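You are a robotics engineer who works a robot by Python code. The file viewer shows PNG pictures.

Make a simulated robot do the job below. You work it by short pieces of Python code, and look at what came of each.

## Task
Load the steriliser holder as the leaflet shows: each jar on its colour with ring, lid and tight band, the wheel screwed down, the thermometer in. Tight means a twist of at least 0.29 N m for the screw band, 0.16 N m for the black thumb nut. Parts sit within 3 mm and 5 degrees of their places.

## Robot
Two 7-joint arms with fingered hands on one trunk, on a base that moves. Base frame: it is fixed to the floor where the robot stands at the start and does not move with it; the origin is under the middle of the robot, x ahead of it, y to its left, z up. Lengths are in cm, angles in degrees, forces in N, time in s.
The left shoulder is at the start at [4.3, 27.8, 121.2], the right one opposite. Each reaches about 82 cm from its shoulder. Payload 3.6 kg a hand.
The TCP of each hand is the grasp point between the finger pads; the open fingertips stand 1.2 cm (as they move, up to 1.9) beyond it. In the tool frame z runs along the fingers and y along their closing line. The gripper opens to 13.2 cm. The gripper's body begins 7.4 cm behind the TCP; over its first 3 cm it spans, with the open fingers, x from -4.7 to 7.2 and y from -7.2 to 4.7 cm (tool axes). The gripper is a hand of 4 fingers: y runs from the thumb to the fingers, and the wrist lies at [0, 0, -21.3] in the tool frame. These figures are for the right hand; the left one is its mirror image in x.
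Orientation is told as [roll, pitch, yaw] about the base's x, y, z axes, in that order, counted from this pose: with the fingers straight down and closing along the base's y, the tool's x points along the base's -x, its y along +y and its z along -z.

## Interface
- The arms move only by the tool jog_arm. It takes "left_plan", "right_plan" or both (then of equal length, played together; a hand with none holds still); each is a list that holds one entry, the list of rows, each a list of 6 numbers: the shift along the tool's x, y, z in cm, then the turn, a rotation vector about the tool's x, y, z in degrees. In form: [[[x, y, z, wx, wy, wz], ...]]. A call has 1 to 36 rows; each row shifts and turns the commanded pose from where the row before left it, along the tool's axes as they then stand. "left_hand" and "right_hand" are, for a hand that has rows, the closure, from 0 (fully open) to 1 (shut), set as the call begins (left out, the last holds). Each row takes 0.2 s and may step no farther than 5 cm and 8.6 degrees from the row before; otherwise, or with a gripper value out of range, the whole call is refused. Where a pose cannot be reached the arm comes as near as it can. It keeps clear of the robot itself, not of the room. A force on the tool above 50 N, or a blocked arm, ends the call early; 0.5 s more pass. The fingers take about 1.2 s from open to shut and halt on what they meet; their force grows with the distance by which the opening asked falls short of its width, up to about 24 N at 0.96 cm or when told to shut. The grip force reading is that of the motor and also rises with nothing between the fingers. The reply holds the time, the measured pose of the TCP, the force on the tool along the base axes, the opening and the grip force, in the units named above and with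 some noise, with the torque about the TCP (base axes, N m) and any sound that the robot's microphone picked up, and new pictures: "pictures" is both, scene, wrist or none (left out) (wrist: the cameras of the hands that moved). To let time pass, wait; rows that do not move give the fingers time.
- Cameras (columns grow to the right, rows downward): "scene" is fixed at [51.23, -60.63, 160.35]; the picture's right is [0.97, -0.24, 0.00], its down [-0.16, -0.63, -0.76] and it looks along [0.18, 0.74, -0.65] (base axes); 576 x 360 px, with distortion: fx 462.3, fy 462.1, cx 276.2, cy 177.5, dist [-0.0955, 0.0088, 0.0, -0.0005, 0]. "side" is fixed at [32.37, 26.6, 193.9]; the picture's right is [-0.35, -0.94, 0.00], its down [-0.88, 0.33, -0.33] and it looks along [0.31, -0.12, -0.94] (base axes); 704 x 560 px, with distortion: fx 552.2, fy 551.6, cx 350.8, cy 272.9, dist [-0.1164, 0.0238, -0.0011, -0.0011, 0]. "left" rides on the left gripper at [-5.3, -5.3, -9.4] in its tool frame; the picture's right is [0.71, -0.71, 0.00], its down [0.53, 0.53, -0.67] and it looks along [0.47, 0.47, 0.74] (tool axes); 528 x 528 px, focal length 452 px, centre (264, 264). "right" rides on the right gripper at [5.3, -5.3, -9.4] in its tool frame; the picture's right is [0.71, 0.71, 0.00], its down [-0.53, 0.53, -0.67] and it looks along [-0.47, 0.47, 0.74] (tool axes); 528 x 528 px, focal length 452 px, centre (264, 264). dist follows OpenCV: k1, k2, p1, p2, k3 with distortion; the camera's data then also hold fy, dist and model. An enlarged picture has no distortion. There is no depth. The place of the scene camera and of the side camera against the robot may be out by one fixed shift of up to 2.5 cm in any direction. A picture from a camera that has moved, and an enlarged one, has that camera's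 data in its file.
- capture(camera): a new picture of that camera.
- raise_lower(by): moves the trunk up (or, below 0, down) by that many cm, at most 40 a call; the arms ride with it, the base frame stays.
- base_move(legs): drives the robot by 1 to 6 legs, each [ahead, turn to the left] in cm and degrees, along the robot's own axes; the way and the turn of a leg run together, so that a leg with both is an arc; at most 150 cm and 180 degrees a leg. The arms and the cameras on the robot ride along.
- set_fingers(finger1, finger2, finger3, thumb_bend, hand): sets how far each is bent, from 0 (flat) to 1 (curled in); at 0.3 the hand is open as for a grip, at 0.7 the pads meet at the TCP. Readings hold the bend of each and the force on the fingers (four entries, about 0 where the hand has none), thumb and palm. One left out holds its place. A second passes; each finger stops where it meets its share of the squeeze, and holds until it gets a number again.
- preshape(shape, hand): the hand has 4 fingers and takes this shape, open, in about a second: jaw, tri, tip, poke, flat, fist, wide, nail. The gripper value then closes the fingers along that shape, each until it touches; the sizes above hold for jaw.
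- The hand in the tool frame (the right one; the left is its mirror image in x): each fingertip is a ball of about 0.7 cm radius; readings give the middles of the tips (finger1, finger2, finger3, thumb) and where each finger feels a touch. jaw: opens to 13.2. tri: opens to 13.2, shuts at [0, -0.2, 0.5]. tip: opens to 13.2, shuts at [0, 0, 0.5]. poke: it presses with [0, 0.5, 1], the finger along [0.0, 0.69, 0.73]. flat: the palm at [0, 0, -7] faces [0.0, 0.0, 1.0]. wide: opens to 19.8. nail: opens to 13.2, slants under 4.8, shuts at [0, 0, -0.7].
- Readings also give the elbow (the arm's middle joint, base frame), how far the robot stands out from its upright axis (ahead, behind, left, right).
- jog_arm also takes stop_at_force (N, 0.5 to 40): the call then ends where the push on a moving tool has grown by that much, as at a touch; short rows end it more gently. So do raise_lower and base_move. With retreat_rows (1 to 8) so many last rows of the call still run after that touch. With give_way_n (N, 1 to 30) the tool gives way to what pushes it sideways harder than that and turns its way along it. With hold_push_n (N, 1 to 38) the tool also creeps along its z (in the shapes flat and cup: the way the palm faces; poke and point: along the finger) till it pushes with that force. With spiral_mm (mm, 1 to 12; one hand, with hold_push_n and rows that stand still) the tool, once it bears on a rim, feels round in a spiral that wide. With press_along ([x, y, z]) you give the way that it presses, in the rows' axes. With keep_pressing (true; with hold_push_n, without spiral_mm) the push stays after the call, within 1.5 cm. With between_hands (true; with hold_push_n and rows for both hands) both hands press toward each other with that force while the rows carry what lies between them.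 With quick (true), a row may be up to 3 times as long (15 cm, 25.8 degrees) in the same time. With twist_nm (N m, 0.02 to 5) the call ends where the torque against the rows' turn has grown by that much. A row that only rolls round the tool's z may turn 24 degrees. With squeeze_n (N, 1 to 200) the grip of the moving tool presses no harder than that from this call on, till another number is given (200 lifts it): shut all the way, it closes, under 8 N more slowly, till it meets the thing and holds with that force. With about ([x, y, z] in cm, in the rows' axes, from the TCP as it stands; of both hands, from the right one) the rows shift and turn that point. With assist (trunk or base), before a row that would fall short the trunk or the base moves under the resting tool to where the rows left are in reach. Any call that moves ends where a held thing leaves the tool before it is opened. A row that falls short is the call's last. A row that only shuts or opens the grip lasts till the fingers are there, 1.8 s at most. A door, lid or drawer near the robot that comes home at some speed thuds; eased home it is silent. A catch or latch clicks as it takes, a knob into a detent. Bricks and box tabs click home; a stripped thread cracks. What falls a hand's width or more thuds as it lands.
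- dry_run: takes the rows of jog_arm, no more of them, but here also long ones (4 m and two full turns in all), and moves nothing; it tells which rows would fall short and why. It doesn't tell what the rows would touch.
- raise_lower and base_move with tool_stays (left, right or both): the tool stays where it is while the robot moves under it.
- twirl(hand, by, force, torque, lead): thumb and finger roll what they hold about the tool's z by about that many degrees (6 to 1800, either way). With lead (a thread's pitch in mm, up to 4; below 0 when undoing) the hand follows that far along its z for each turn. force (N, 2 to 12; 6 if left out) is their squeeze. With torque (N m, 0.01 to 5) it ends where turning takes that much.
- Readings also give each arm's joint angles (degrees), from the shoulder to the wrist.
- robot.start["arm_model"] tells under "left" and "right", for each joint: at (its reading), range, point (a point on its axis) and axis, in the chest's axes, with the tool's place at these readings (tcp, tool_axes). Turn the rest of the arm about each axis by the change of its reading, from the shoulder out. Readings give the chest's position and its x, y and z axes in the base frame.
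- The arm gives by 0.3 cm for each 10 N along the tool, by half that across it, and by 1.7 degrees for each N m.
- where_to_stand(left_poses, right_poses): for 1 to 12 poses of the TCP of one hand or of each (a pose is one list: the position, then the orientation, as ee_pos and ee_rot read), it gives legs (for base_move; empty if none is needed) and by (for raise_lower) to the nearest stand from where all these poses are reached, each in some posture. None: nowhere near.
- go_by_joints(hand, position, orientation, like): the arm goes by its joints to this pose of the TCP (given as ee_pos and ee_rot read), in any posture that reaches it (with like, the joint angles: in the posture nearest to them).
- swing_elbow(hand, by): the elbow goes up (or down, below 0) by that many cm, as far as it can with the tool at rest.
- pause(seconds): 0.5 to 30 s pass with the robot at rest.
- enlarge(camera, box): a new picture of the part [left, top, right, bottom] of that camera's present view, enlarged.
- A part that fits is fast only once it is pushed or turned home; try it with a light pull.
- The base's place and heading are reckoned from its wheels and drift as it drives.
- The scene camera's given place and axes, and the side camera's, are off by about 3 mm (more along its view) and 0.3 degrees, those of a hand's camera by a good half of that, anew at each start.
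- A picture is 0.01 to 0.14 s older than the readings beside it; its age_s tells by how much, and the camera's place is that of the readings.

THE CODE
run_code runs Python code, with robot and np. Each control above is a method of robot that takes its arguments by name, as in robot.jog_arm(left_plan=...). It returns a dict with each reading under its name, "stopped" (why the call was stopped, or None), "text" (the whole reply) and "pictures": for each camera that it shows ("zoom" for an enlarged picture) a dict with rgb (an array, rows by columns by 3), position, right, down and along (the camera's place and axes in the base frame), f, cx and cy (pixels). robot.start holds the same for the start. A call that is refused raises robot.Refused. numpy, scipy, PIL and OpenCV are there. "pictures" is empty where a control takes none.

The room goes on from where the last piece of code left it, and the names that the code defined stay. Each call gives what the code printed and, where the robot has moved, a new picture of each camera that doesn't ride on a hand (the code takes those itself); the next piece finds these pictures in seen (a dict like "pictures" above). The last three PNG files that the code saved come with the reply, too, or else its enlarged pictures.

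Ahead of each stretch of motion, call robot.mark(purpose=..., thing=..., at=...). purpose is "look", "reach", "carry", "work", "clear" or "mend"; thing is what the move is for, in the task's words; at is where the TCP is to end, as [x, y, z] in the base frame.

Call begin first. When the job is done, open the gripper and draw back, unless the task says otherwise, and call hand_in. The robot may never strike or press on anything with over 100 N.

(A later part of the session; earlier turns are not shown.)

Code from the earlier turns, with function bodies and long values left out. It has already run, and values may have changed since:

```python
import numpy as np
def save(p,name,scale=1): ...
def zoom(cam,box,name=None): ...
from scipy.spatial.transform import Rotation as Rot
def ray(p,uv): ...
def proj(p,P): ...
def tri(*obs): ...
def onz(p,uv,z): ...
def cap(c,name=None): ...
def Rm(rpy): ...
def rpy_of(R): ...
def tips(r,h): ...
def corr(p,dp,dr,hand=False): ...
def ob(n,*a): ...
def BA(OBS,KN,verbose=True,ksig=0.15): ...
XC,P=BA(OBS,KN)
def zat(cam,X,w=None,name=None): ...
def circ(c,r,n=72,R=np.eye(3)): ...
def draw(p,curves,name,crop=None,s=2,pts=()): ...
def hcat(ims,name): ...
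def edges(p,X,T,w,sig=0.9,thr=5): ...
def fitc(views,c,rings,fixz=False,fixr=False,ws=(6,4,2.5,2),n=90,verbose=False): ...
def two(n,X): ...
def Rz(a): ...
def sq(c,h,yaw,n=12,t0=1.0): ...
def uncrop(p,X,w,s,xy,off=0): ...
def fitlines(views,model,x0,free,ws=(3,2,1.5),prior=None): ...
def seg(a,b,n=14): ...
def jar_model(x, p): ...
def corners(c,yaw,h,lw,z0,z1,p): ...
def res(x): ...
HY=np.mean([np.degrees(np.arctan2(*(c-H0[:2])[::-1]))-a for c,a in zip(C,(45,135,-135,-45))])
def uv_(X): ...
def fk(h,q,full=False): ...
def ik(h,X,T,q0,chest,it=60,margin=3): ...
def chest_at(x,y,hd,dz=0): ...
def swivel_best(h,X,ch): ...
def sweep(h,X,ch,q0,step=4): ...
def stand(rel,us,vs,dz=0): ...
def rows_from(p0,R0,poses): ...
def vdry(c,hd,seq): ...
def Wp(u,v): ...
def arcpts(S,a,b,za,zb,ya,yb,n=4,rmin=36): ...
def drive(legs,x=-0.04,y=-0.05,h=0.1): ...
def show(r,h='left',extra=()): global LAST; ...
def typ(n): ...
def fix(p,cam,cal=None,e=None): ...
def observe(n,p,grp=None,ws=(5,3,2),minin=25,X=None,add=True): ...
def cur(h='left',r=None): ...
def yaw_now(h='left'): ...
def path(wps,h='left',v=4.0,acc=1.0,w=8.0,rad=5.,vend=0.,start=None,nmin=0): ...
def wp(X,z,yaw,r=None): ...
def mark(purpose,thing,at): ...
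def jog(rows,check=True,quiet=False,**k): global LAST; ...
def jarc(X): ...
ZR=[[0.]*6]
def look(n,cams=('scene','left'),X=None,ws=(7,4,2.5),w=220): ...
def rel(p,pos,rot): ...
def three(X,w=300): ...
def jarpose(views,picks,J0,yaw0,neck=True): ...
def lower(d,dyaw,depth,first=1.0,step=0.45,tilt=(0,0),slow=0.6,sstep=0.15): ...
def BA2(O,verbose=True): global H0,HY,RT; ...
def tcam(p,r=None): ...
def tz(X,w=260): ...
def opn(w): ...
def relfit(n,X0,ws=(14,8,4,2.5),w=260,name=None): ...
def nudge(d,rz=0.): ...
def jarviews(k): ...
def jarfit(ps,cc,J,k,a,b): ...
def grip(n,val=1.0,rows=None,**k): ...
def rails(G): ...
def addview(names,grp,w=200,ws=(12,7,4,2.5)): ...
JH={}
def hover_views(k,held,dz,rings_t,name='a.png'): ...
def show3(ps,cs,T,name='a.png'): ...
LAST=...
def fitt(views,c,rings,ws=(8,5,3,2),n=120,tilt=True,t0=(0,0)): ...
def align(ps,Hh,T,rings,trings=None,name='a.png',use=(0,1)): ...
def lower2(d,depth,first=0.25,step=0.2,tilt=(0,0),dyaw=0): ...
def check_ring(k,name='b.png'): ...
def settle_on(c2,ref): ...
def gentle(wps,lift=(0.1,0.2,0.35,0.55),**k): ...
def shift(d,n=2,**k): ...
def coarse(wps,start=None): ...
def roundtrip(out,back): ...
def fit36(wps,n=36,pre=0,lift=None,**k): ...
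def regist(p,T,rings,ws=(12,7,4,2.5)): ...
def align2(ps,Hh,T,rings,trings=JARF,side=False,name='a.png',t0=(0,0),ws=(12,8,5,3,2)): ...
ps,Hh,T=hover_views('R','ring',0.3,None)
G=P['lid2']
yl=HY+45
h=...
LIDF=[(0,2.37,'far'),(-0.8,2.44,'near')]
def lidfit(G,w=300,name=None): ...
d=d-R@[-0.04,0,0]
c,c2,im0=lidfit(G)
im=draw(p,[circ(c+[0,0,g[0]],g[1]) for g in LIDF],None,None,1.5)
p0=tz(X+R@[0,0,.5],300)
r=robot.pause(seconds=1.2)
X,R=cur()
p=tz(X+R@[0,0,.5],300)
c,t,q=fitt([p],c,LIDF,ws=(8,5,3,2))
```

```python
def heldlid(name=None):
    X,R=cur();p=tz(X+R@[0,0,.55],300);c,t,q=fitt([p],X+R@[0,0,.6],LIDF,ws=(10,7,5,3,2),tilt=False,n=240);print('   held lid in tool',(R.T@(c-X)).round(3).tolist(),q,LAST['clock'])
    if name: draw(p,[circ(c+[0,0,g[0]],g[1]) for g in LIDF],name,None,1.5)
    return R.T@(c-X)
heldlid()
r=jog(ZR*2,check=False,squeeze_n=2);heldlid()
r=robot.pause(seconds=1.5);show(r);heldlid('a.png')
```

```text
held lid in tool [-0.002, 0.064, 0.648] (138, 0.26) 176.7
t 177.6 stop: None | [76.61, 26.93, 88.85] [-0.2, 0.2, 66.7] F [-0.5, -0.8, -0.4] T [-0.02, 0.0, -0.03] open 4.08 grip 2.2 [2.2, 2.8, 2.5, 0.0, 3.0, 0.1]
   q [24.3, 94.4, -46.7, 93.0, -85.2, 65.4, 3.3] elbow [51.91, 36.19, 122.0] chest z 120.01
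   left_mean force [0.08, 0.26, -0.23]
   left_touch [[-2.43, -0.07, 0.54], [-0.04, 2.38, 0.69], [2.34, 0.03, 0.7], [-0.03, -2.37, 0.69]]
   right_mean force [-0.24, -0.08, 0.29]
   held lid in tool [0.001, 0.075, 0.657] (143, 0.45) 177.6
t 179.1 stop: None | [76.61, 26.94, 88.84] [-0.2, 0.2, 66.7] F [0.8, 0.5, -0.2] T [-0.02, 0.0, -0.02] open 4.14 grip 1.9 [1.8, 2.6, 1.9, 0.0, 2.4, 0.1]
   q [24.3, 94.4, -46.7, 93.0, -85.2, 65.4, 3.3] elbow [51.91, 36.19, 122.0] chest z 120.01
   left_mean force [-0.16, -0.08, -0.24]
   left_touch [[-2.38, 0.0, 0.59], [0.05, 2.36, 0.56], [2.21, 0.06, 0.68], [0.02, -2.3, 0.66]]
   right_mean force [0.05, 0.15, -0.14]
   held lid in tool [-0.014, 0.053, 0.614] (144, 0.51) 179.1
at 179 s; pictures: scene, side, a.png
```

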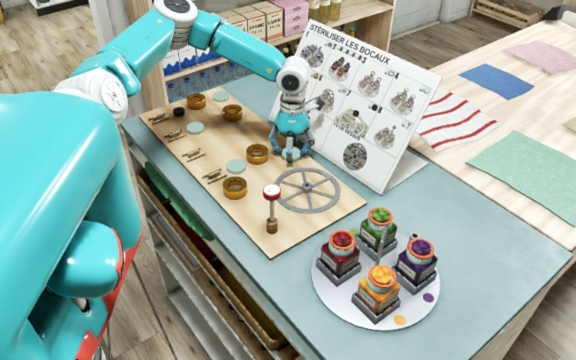

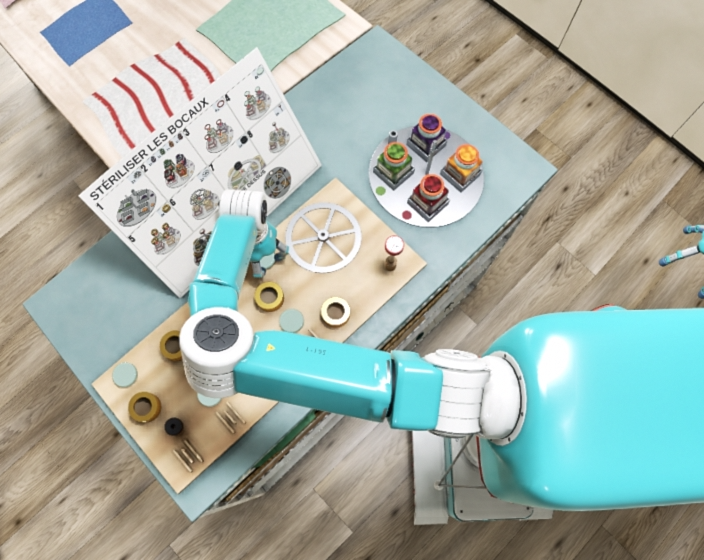

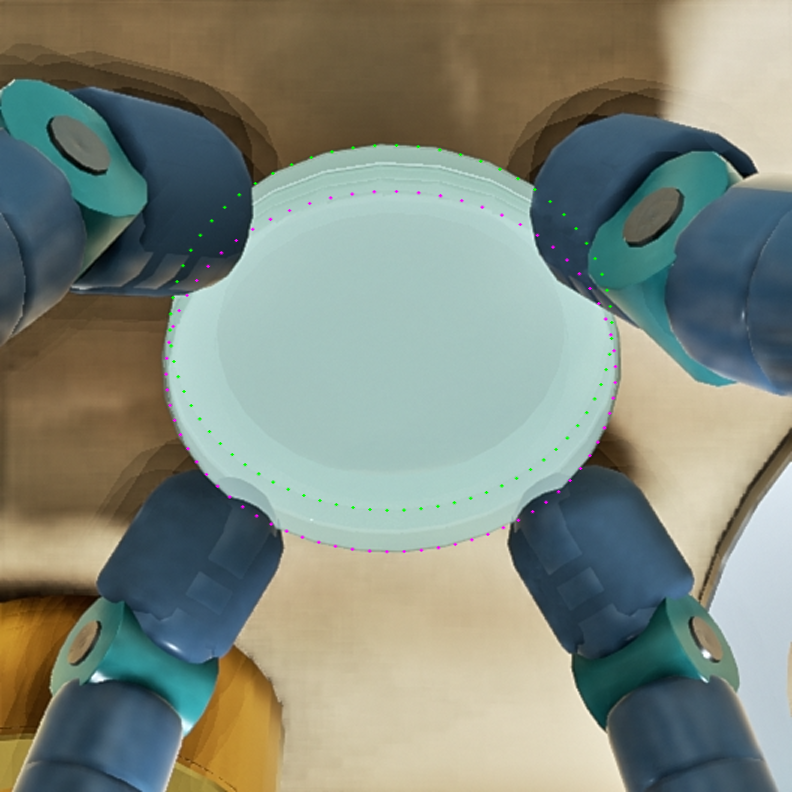

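```python
BOSS=[(0.75,1.71,'far'),(-1.88,2.39,'near'),(0.72,1.72,'near')]
def rejar(ks='PGOR',rings=BOSS[:2]):
    for k in ks:
        vs=[zat('side',JH[k]),zat('scene',JH[k])];c,_,q=fitc(vs,JH[k]+([0.08,0.13,0] if k=='G' and not hasattr(rejar,'done') else 0),rings,fixz=True,fixr=True,ws=(4,3,2));print(k,c,'moved',c-JH[k],'off pocket',(c-P[k])[:2],q);JH[k]=c
    rejar.done=1
rejar()
X,R=cur()
mark('carry','first lid',JH['G']+[0,0,1.7])
r=jog(fit36([wp(X,93,yaw_now(),3),wp(Wp(77,-22),102,HY+15,8),wp(JH['G'],102,HY,3),wp(JH['G'],97.9,HY)],lift=(),v=3.2,acc=0.5))
assert r['stopped'] is None
h=heldlid()
ps,Hh,T=hover_views('G','lid',h[2],None)
JARR=[(-1.88,2.39,'near'),(0.05,2.43,'near')]
c,t,q=fitt(ps[:2],Hh,LIDF);print('fixed cams',T-c,t,q)
d,t=align2(ps,Hh,T,LIDF,trings=JARR,side=True)
```

```text
P [ 89.45 -15.59  94.84] moved [-0.05  0.01  0.  ] off pocket [0.03 0.09] (98, 0.62)
G [85.6  -5.94 94.85] moved [0.12 0.15 0.  ] off pocket [0.05 0.09] (82, 0.83)
O [ 79.76 -19.53  94.84] moved [ 0.05 -0.    0.  ] off pocket [-0.01  0.02] (112, 0.63)
R [75.92 -9.83 94.85] moved [-0.02 -0.02  0.  ] off pocket [0.01 0.07] (106, 0.6)
rows 22 v 3.2 acc 0.5
t 183.9 stop: stopped in row 22 (left hand): the held thing left the tool; the commanded pose is now the measured one | [85.54, -6.05, 98.63] [0.3, -0.2, 22.1] F [-0.5, 0.0, 0.7] T [0.01, 0.0, -0.02] open 2.8 grip 0.0 [0.0, 0.0, 0.0, 0.1, 0.0, 0.0]
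   q [67.5, 51.0, -52.9, 75.7, -101.1, 97.1, -12.4] elbow [66.65, 15.75, 117.24] chest z 119.95
Traceback (most recent call last):
  File "code78", line 11, in <module>
    assert r['stopped'] is None
           ^^^^^^^^^^^^^^^^^^^^
AssertionError
at 184 s; pictures: scene, side, 527_zoom.png, 528_zoom.png, 529_zoom.png
```

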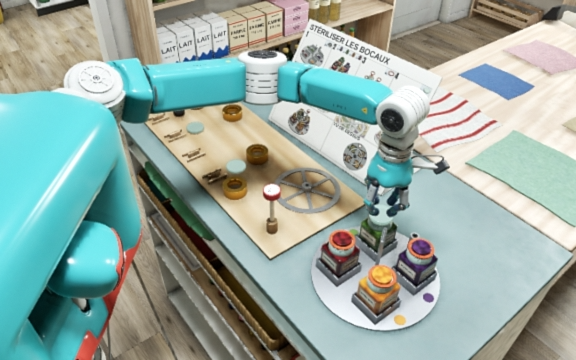

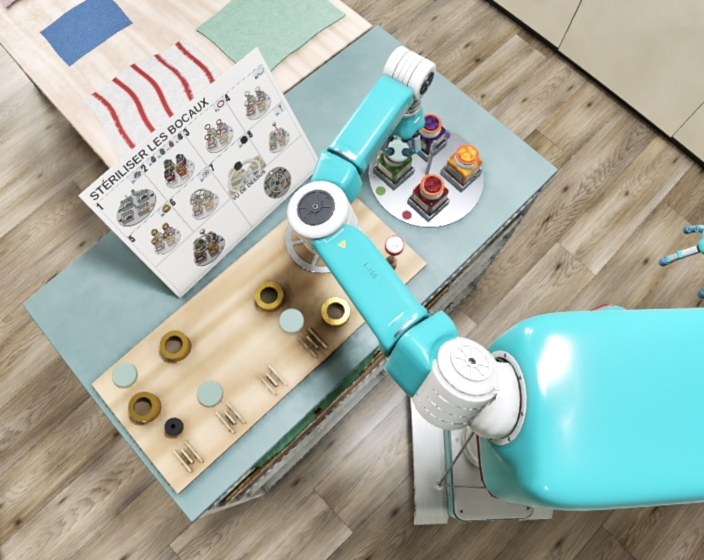

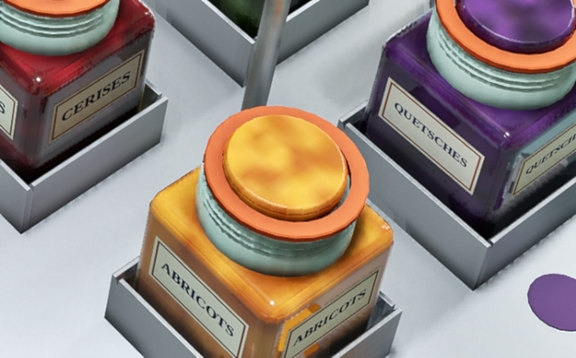

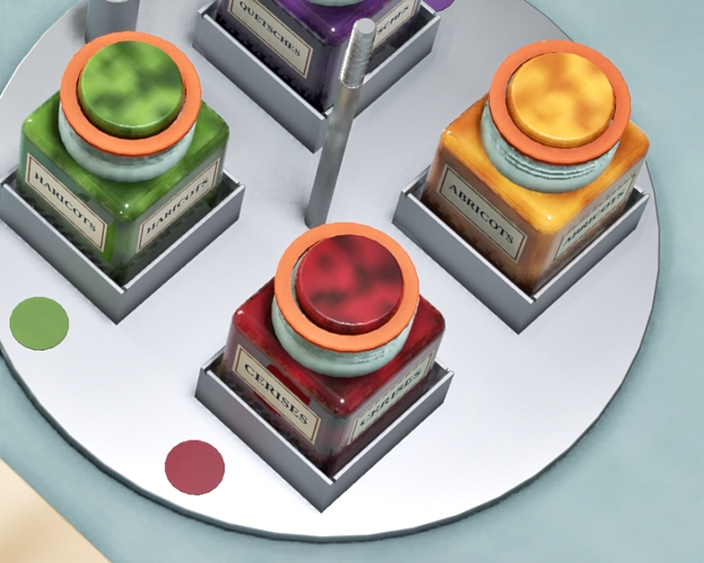

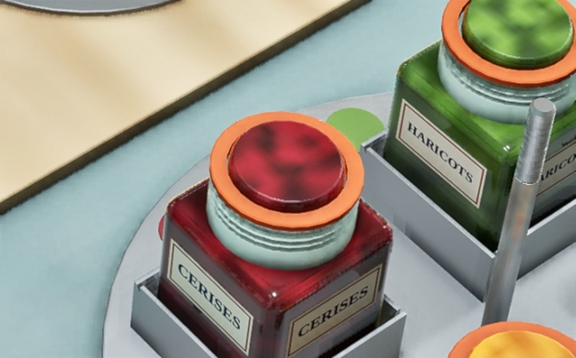

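```python
print(LAST['text'][-400:])
T=JH['G'];ps=[zat('side',T+[0,0,1]),zat('scene',T+[0,0,1]),tz(T+[0,0,1],320)]
c,t,q=fitt(ps[:2],T+[0,0,1.1],LIDF,ws=(14,9,6,4,2));print(c-T,t,q)
Rt=Rot.from_rotvec(np.radians([*t,0])).as_matrix()
show3(ps,[circ(c,2.37,R=Rt),circ(c+Rt@[0,0,-.8],2.44,R=Rt)],T)
```

```text
about the tool's z of: [160.0, -190.0]
trunk travel left (down, up): [-47.7, 19.9]
robot x, y, heading: [23.0, -15.9, -20.5]
stands out: [65.8, 26.1, 52.5, 62.8]
chest position: [23.35, -16.07, 119.95]
chest axes: [[0.9365, -0.3504, -0.0151], [0.3504, 0.9366, 0.0001], [0.0141, -0.0054, 0.9999]]
stopped in row 22 (left hand): the held thing left the tool; the commanded pose is now the measured one
[-0.21 -0.28  1.45] [ 6.96 -4.13] (137, 0.29)
at 185 s; pictures: a.png
```

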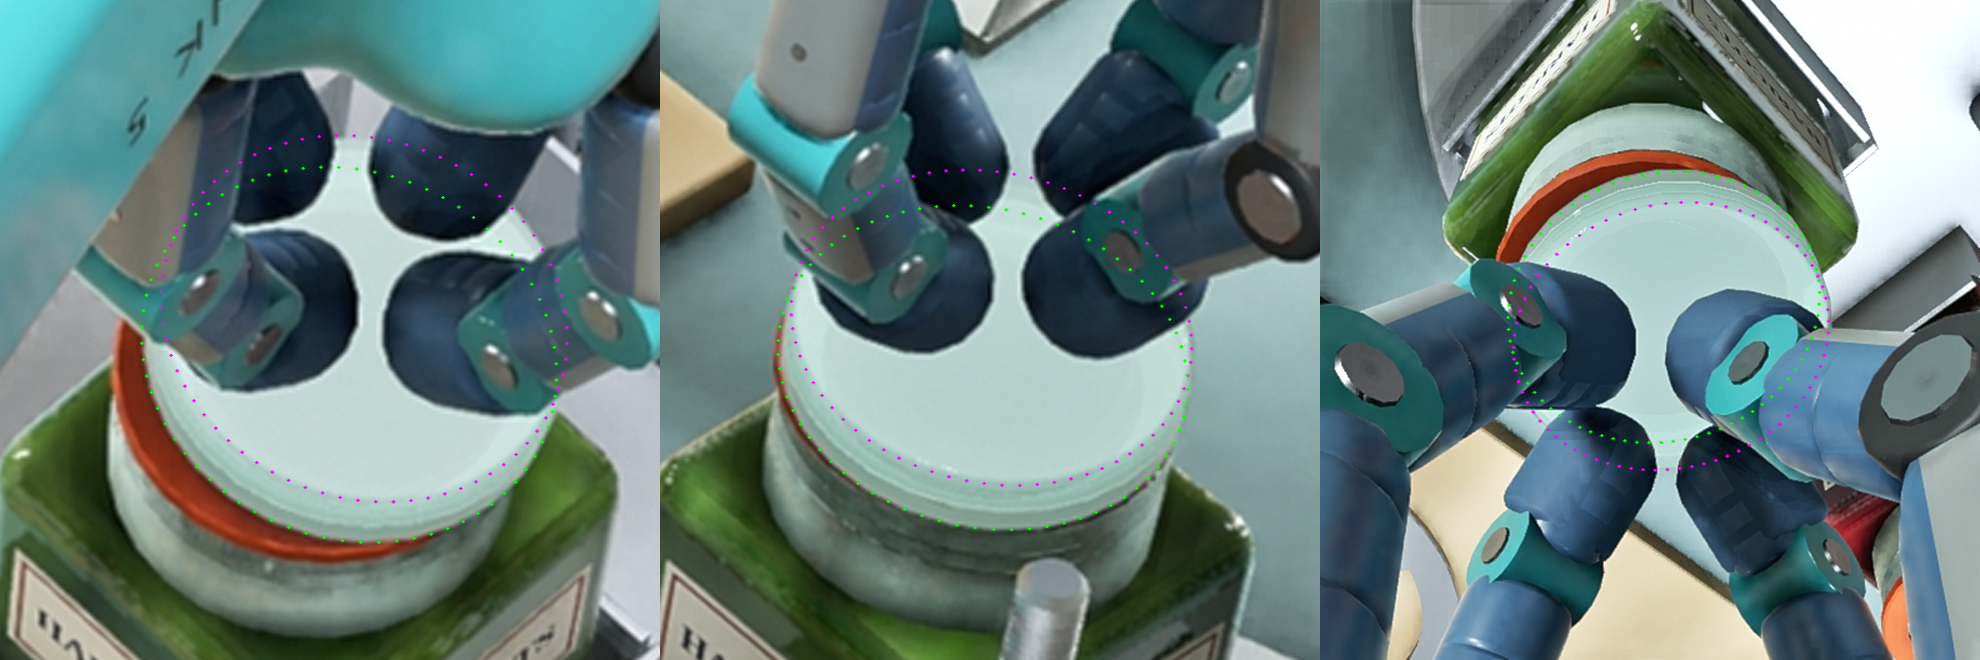

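```python
h=regist(ps[2],T,[(-1.88,2.39,'near'),(0.0,2.39,'near')]);off=h['position']-ps[2]['position']
X,R=cur();Xt=X+off;print('tcp true',Xt)
mark('mend','first lid',T+[0,0,1.35])
d=T+[0,0,1.35]-Xt
rows=ZR*2+lower2(d,-d[2],first=0.7,step=0.5)
r=jog(rows,left_hand=0.52,stop_at_force=4)
ps=[zat('side',T+[0,0,1]),zat('scene',T+[0,0,1]),tz(T+[0,0,1],320)]
h=regist(ps[2],T,[(-1.88,2.39,'near'),(0.0,2.39,'near')]);off=h['position']-ps[2]['position'];print('tcp - jar',cur()[0]+off-T)
show3(ps[:2]+[h],[circ(c,2.37,R=Rt),circ(T-[0,0,1.88],2.39)],T)
```

```text
registered by [-0.04 -0.06  0.  ] (58, 0.46)
tcp true [85.5  -6.11 98.63]
t 187.2 stop: None | [85.59, -5.65, 96.24] [0.3, -0.2, 22.1] F [0.7, 0.0, 0.4] T [-0.02, -0.02, 0.03] open 6.18 grip 0.1 [0.0, 0.0, 0.0, 0.1, 0.0, 0.1]
   q [65.6, 50.3, -53.8, 74.9, -102.3, 94.7, -13.1] elbow [66.54, 15.78, 116.3] chest z 119.95
   registered by [ 0.05 -0.25  0.  ] (60, 0.5)
tcp - jar [0.04 0.04 1.39]
at 187 s; pictures: scene, side, a.png
```

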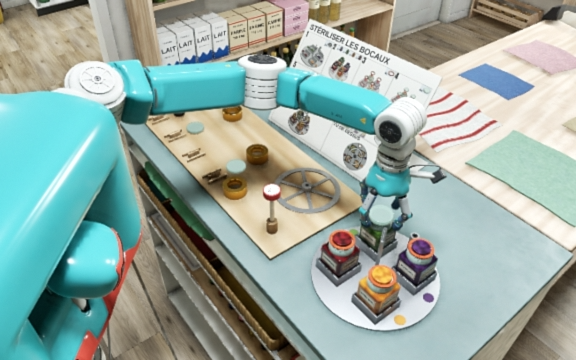

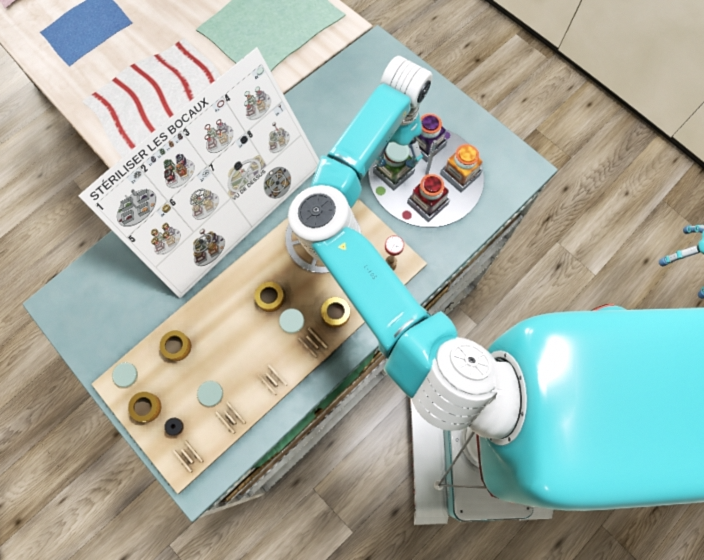

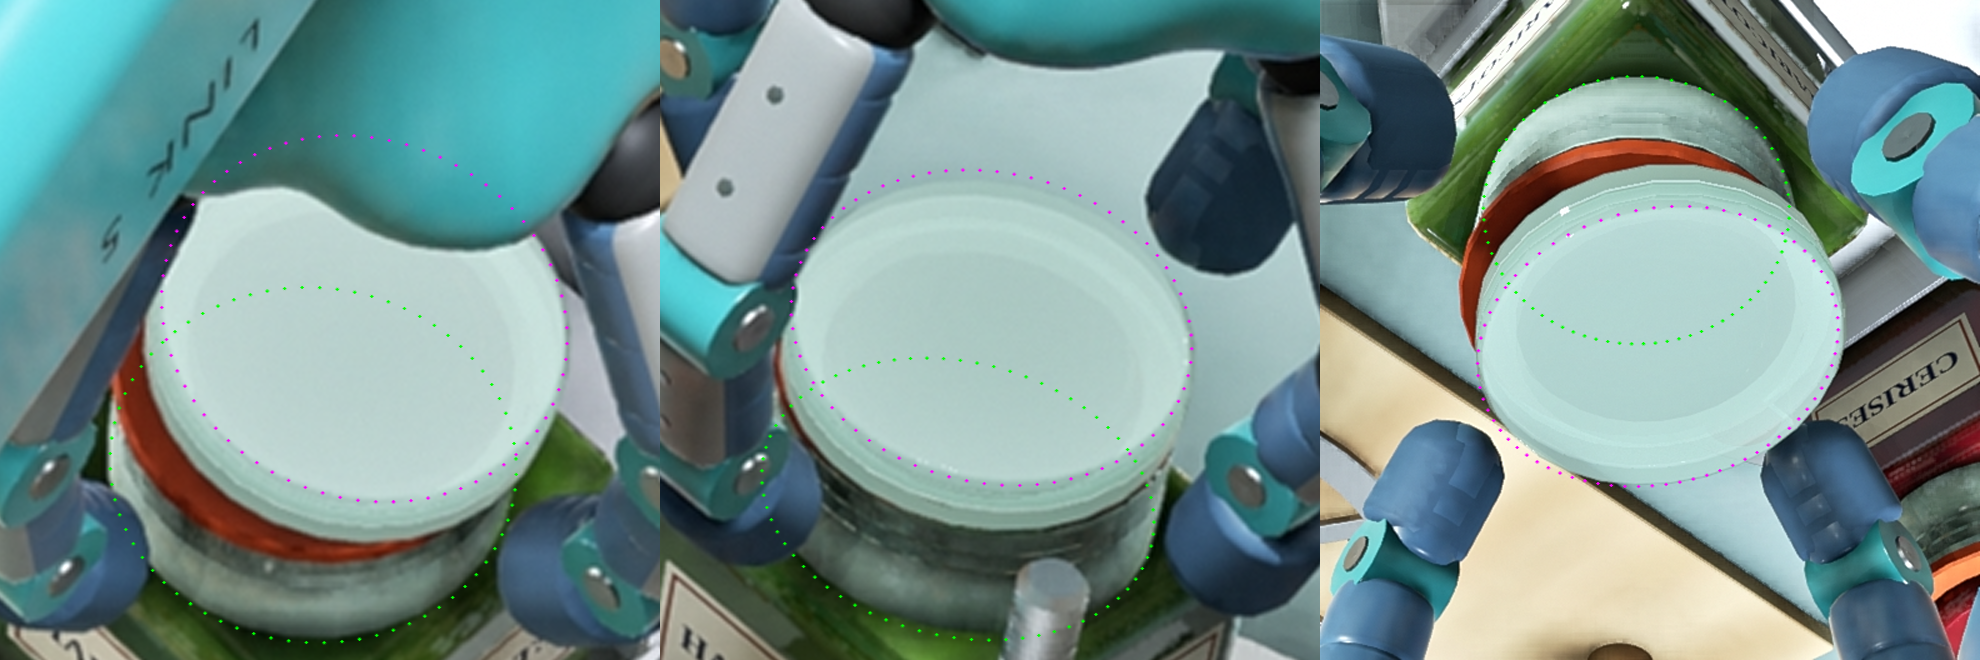

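```python
r=jog(ZR*3,check=False,left_hand=0.64,squeeze_n=2);print(r['left_fingertips'])
ps=[zat('side',T+[0,0,1]),zat('scene',T+[0,0,1]),tz(T+[0,0,1],320)]
c,t,q=fitt(ps[:2],T+[0,0,1.1],LIDF,ws=(14,9,6,4,2));print(c-T,t,q)
Rt=Rot.from_rotvec(np.radians([*t,0])).as_matrix()
show3(ps,[circ(c,2.37,R=Rt),circ(c+Rt@[0,0,-.8],2.44,R=Rt)],T)
```

```text
t 188.7 stop: None | [85.58, -5.65, 96.25] [0.3, -0.2, 22.1] F [-0.3, -0.3, -0.1] T [0.02, 0.04, 0.01] open 4.72 grip 0.8 [0.8, 0.6, 0.7, 0.0, 0.8, 0.0]
   q [65.6, 50.4, -53.8, 74.9, -102.3, 94.6, -13.1] elbow [66.54, 15.78, 116.3] chest z 119.95
   left_mean force [0.14, -0.09, -0.45]
   left_touch [[-2.3, 0.0, 0.51], [-0.07, 2.28, 0.53], [2.38, -0.02, 0.51], [0.08, -2.42, 0.53]]
   right_mean force [0.09, -0.11, -0.12]
[[-2.89, -0.01, 0.42], [0.03, 2.81, 0.47], [2.95, 0.03, 0.47], [0.05, -2.96, 0.53]]
[0.08 0.09 1.14] [-0.57  0.76] (110, 0.41)
at 189 s; pictures: scene, side, a.png
```

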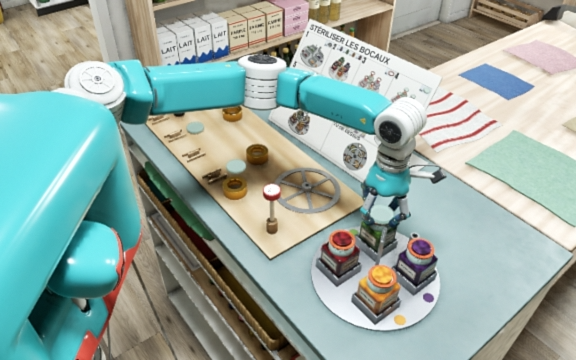

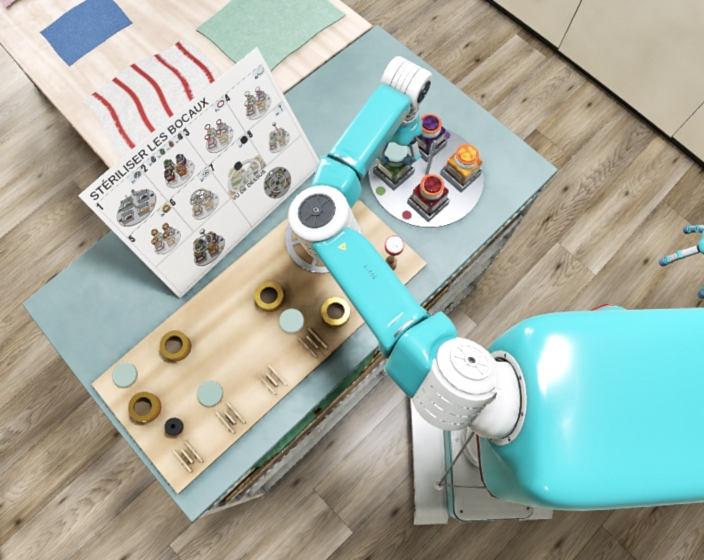

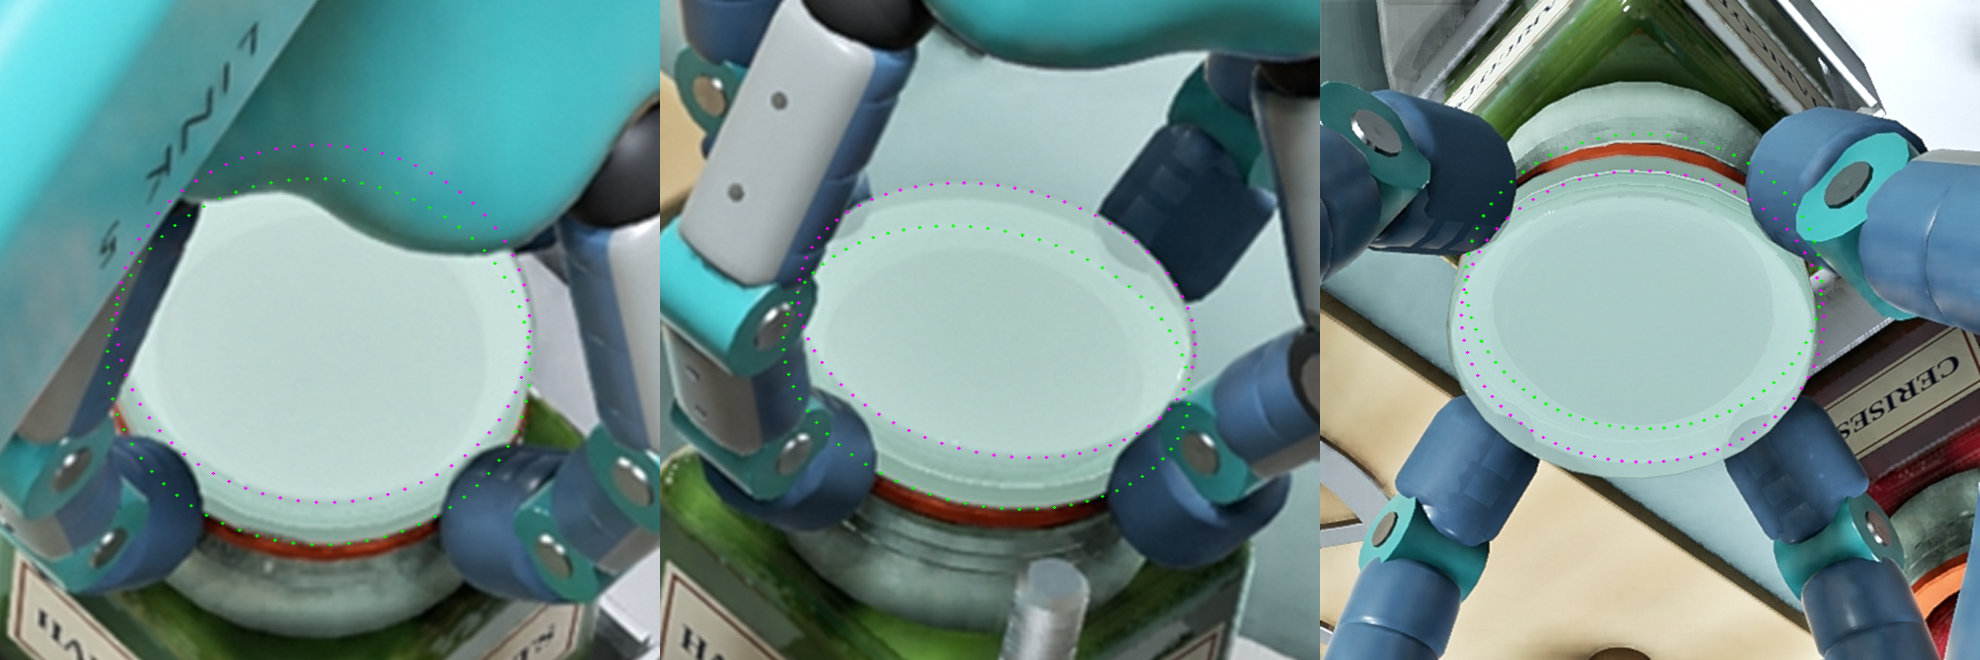

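```python
X,R=cur();G=P['lid1'];yl=HY-45
out=[wp(X,102.5,yaw_now(),3.5),wp(Wp(73,-15),102,HY-22,10),wp(G,97,yl,3),wp(G,94,yl)]
mark('reach','second lid',G+[0,0,.5])
r=jog(ZR*2+path(out),left_hand=0.53)
r=robot.preshape(shape='nail',hand='left');show(r);print(r['left_fingertips'])
def check_lid(k,name='b.png'):
    ps=[zat('side',JH[k]),zat('scene',JH[k])];c,t,q=fitt(ps,JH[k]+[0,0,1.1],LIDF,ws=(6,4,3,2));print('lid on',k,c-JH[k],'tilt',t,q)
    hcat([draw(p,[circ(c,2.37)],None,(JH[k],110),3) for p in ps],name);return c
check_lid('G')
c,c2,im=lidfit(G,240);t=(c+c2)/2
r=jog(path([wp(t,t[2]+2.2,yl)],v=1.0,acc=0.4),left_hand=0.565,squeeze_n=5);print(r['left_fingertips'],r['left_bend'])
c,c2,im=lidfit(G,400)
a=zat('scene',G+[0,0,2]);hcat([im,draw(a,[],None,(G+[0,0,2],170),2.4,pts=tips(r,'left'))],'a.png')
```

```text
t 194.0 stop: None | [62.11, 25.91, 93.81] [-0.1, -0.3, -23.4] F [0.8, 1.0, -0.6] T [0.02, -0.02, 0.02] open 6.25 grip 0.0 [0.1, 0.0, 0.1, 0.0, 0.0, 0.0]
   q [21.0, 125.4, -60.6, 128.3, -78.8, 41.9, -78.4] elbow [44.15, 35.04, 136.2] chest z 119.95
t 194.9 stop: None | [62.01, 25.84, 93.86] [-0.1, -0.4, -23.2] F [-0.8, -0.7, 0.0] T [-0.02, 0.01, -0.03] open 12.64 grip 0.1 [0.0, 0.0, 0.0, 0.1, 0.0, 0.1]
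   q [21.0, 125.6, -60.7, 128.4, -78.8, 41.9, -78.4] elbow [44.01, 34.89, 136.01] chest z 119.95
[[-9.24, 0.1, -0.58], [0.01, 7.06, 0.61], [9.03, 0.02, -0.5], [0.04, -7.17, 0.51]]
lid on G [0.04 0.08 0.94] tilt [-2.05  2.09] (152, 0.5)
   lid in tool: z given [0.07 0.09 6.23] (72, 0.63)  z free [0.09 0.11 6.29] (80, 0.27)
t 196.8 stop: None | [62.09, 26.07, 89.84] [-0.3, 0.3, -23.2] F [0.0, -0.3, 0.0] T [0.01, 0.03, -0.03] open 5.84 grip 0.1 [0.0, 0.0, 0.0, 0.1, 0.0, 0.0]
   q [17.7, 118.6, -61.1, 126.0, -87.2, 40.5, -72.8] elbow [45.99, 36.25, 133.15] chest z 119.95
[[-9.63, 0.07, -1.0], [0.05, 3.3, -0.35], [9.59, -0.07, -0.8], [-0.02, -3.64, -0.05]] [0.05, 0.56, 0.05, 0.44]
   lid in tool: z given [0.   0.09 2.21] (70, 0.51)  z free [-0.03  0.07  2.15] (79, 0.25)
at 197 s; pictures: scene, side, b.png, a.png
```

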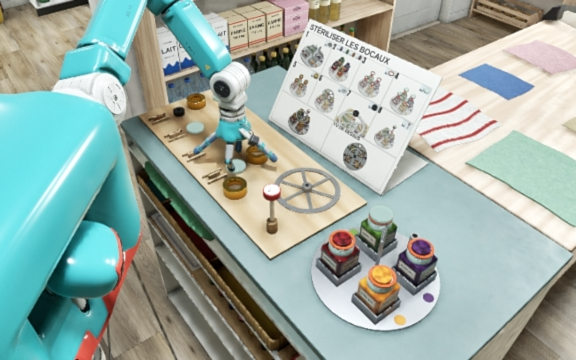

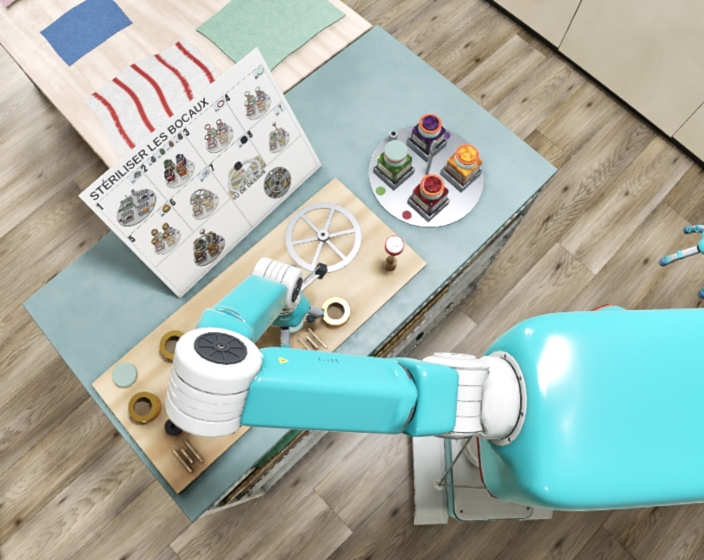

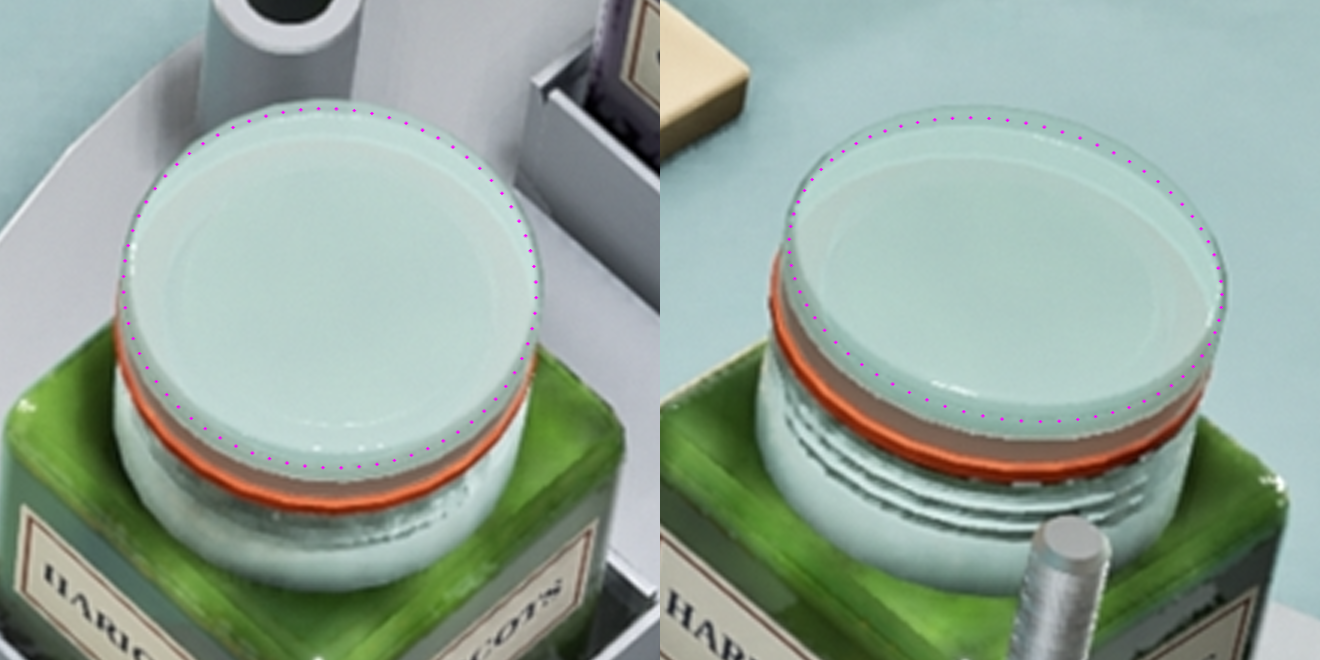

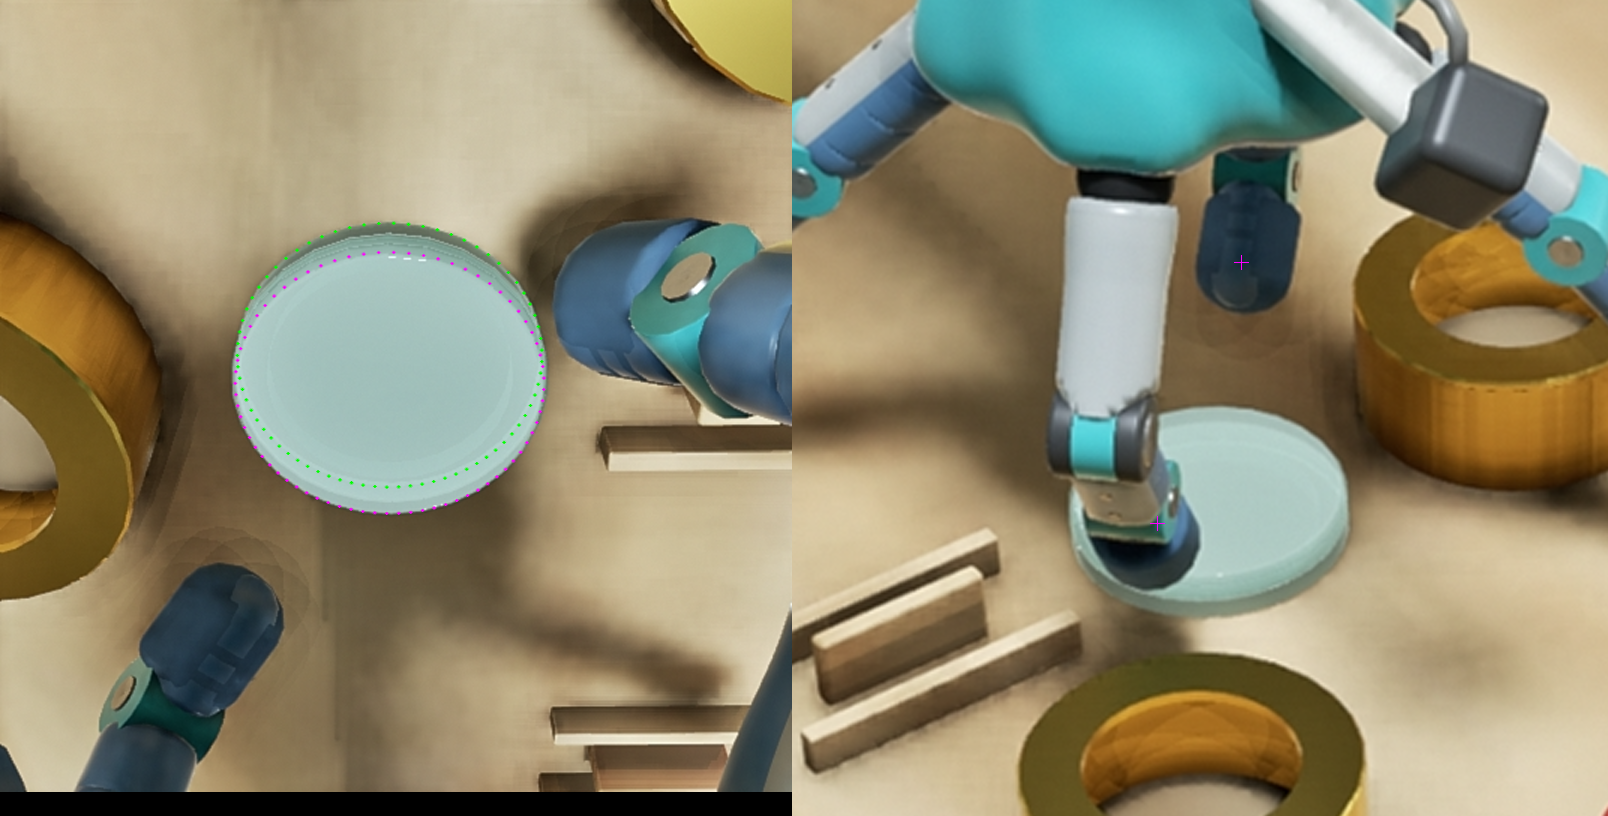

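```python
X,R=cur();d=c2-X-R@[-0.03,0.03,0]
r=jog(lower2(d,0.9,first=0.3,step=0.3),left_hand=0.612);print(r['left_fingertips'],r['left_bend'])
c,c2,im=lidfit(G,400)
a=zat('scene',G+[0,0,2]);b=zat('side',G+[0,0,2]);hcat([im,draw(a,[],None,(G+[0,0,2],170),2.4,pts=tips(r,'left'))],'a.png')
```

```text
t 198.3 stop: None | [62.14, 26.01, 89.09] [-0.3, 0.3, -23.3] F [-0.1, -0.1, 0.3] T [-0.04, 0.0, 0.03] open 5.12 grip 0.0 [0.0, 0.1, 0.0, 0.0, 0.0, 0.1]
   q [17.2, 117.0, -61.2, 125.2, -89.0, 40.5, -71.7] elbow [46.27, 36.25, 132.18] chest z 119.95
[[-9.08, 0.02, -0.54], [0.0, 3.18, -0.46], [9.27, 0.0, -0.66], [-0.02, -3.23, -0.49]] [0.1, 0.57, 0.09, 0.46]
   lid in tool: z given [0.29 0.18 1.46] (53, 0.62)  z free [0.32 0.21 1.51] (61, 0.51)
at 198 s; pictures: scene, side, a.png
```

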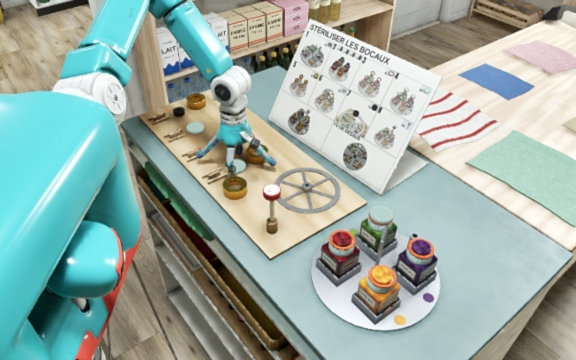

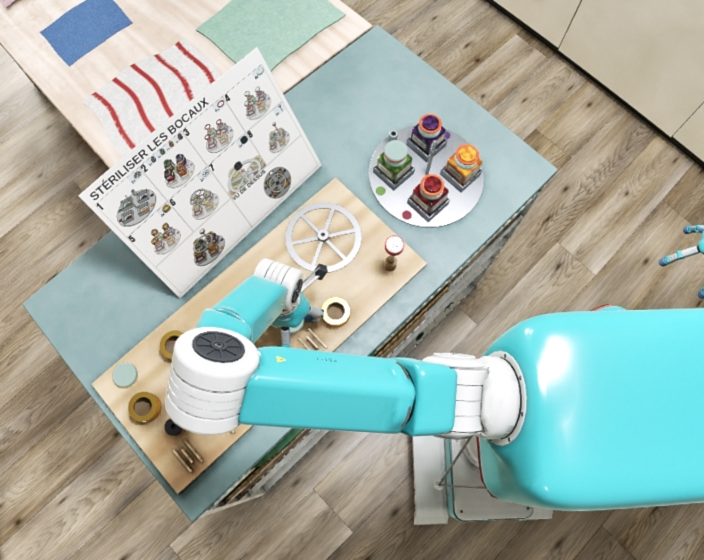

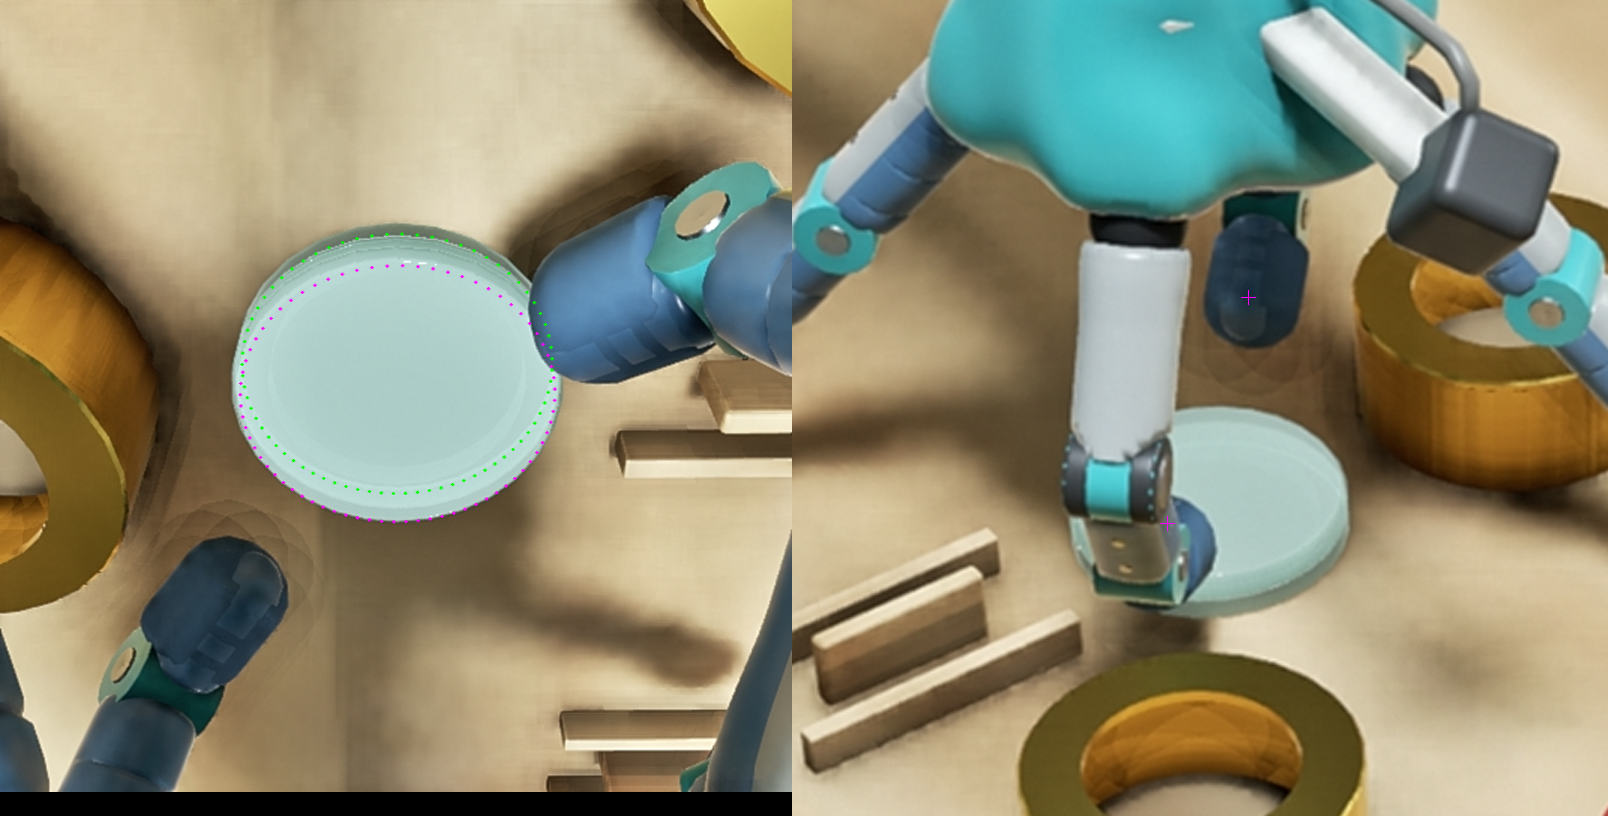

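```python
def greenish(p):
    im=np.asarray(p['rgb'],float);s=im.sum(2)+30;g=np.clip(((im[...,1]+im[...,2])/2-im[...,0])/s*900+60,0,90)*2.5
    q=dict(p);q['rgb']=np.repeat(g[...,None],3,2);q.pop('_g',None);return q
def lidfit(G,w=300,name=None):
    X,R=cur();G=np.r_[G[:2],87.63];p=tz(G,w);pg=greenish(p)
    c,_,q=fitc([pg],G,LIDF,fixz=True,fixr=True,ws=(16,10,6,3));c2,_,q2=fitc([pg],c,LIDF,fixr=True,ws=(5,3))
    print('   lid in tool: z given',R.T@(c-X),q,' z free',R.T@(c2-X),q2)
    im=draw(p,[circ(c2+[0,0,g[0]],g[1]) for g in LIDF],name,None,1.5);return c,c2,im
c,c2,im=lidfit(G,300)
X,R=cur();d=c2-X-R@[-0.03,0.02,0];assert np.linalg.norm(d[:2])<0.2
r=jog(lower2(d,-d[2]+0.75,first=0.3,step=0.17),stop_at_force=2.5);print(r['left_fingertips'])
c,c2,im=lidfit(G,340)
a=zat('scene',G+[0,0,2]);hcat([im,draw(a,[],None,(G+[0,0,2],170),2.4,pts=tips(r,'left'))],'a.png')
```

```text
lid in tool: z given [0.18 0.17 1.46] (26, 1.0)  z free [ 0.11 -0.01  1.19] (74, 0.31)
t 201.4 stop: None | [61.88, 26.11, 87.01] [-0.1, 0.2, -23.3] F [0.3, -0.7, 1.6] T [0.04, -0.03, 0.03] open 5.1 grip 0.0 [0.0, 0.6, 0.0, 0.1, 0.4, 0.0]
   q [15.9, 114.2, -61.9, 124.0, -92.6, 39.4, -69.7] elbow [47.02, 36.68, 130.98] chest z 119.95
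   left_touch [None, [-0.25, 2.91, 0.2], None, [-0.2, -2.8, 0.19]]
[[-9.17, 0.03, -0.57], [0.0, 3.18, -0.46], [9.27, 0.0, -0.66], [-0.02, -3.23, -0.49]]
   lid in tool: z given [-0.12 -0.05 -0.62] (46, 0.75)  z free [-0.15 -0.07 -0.68] (71, 0.27)
at 201 s; pictures: scene, side, a.png
```

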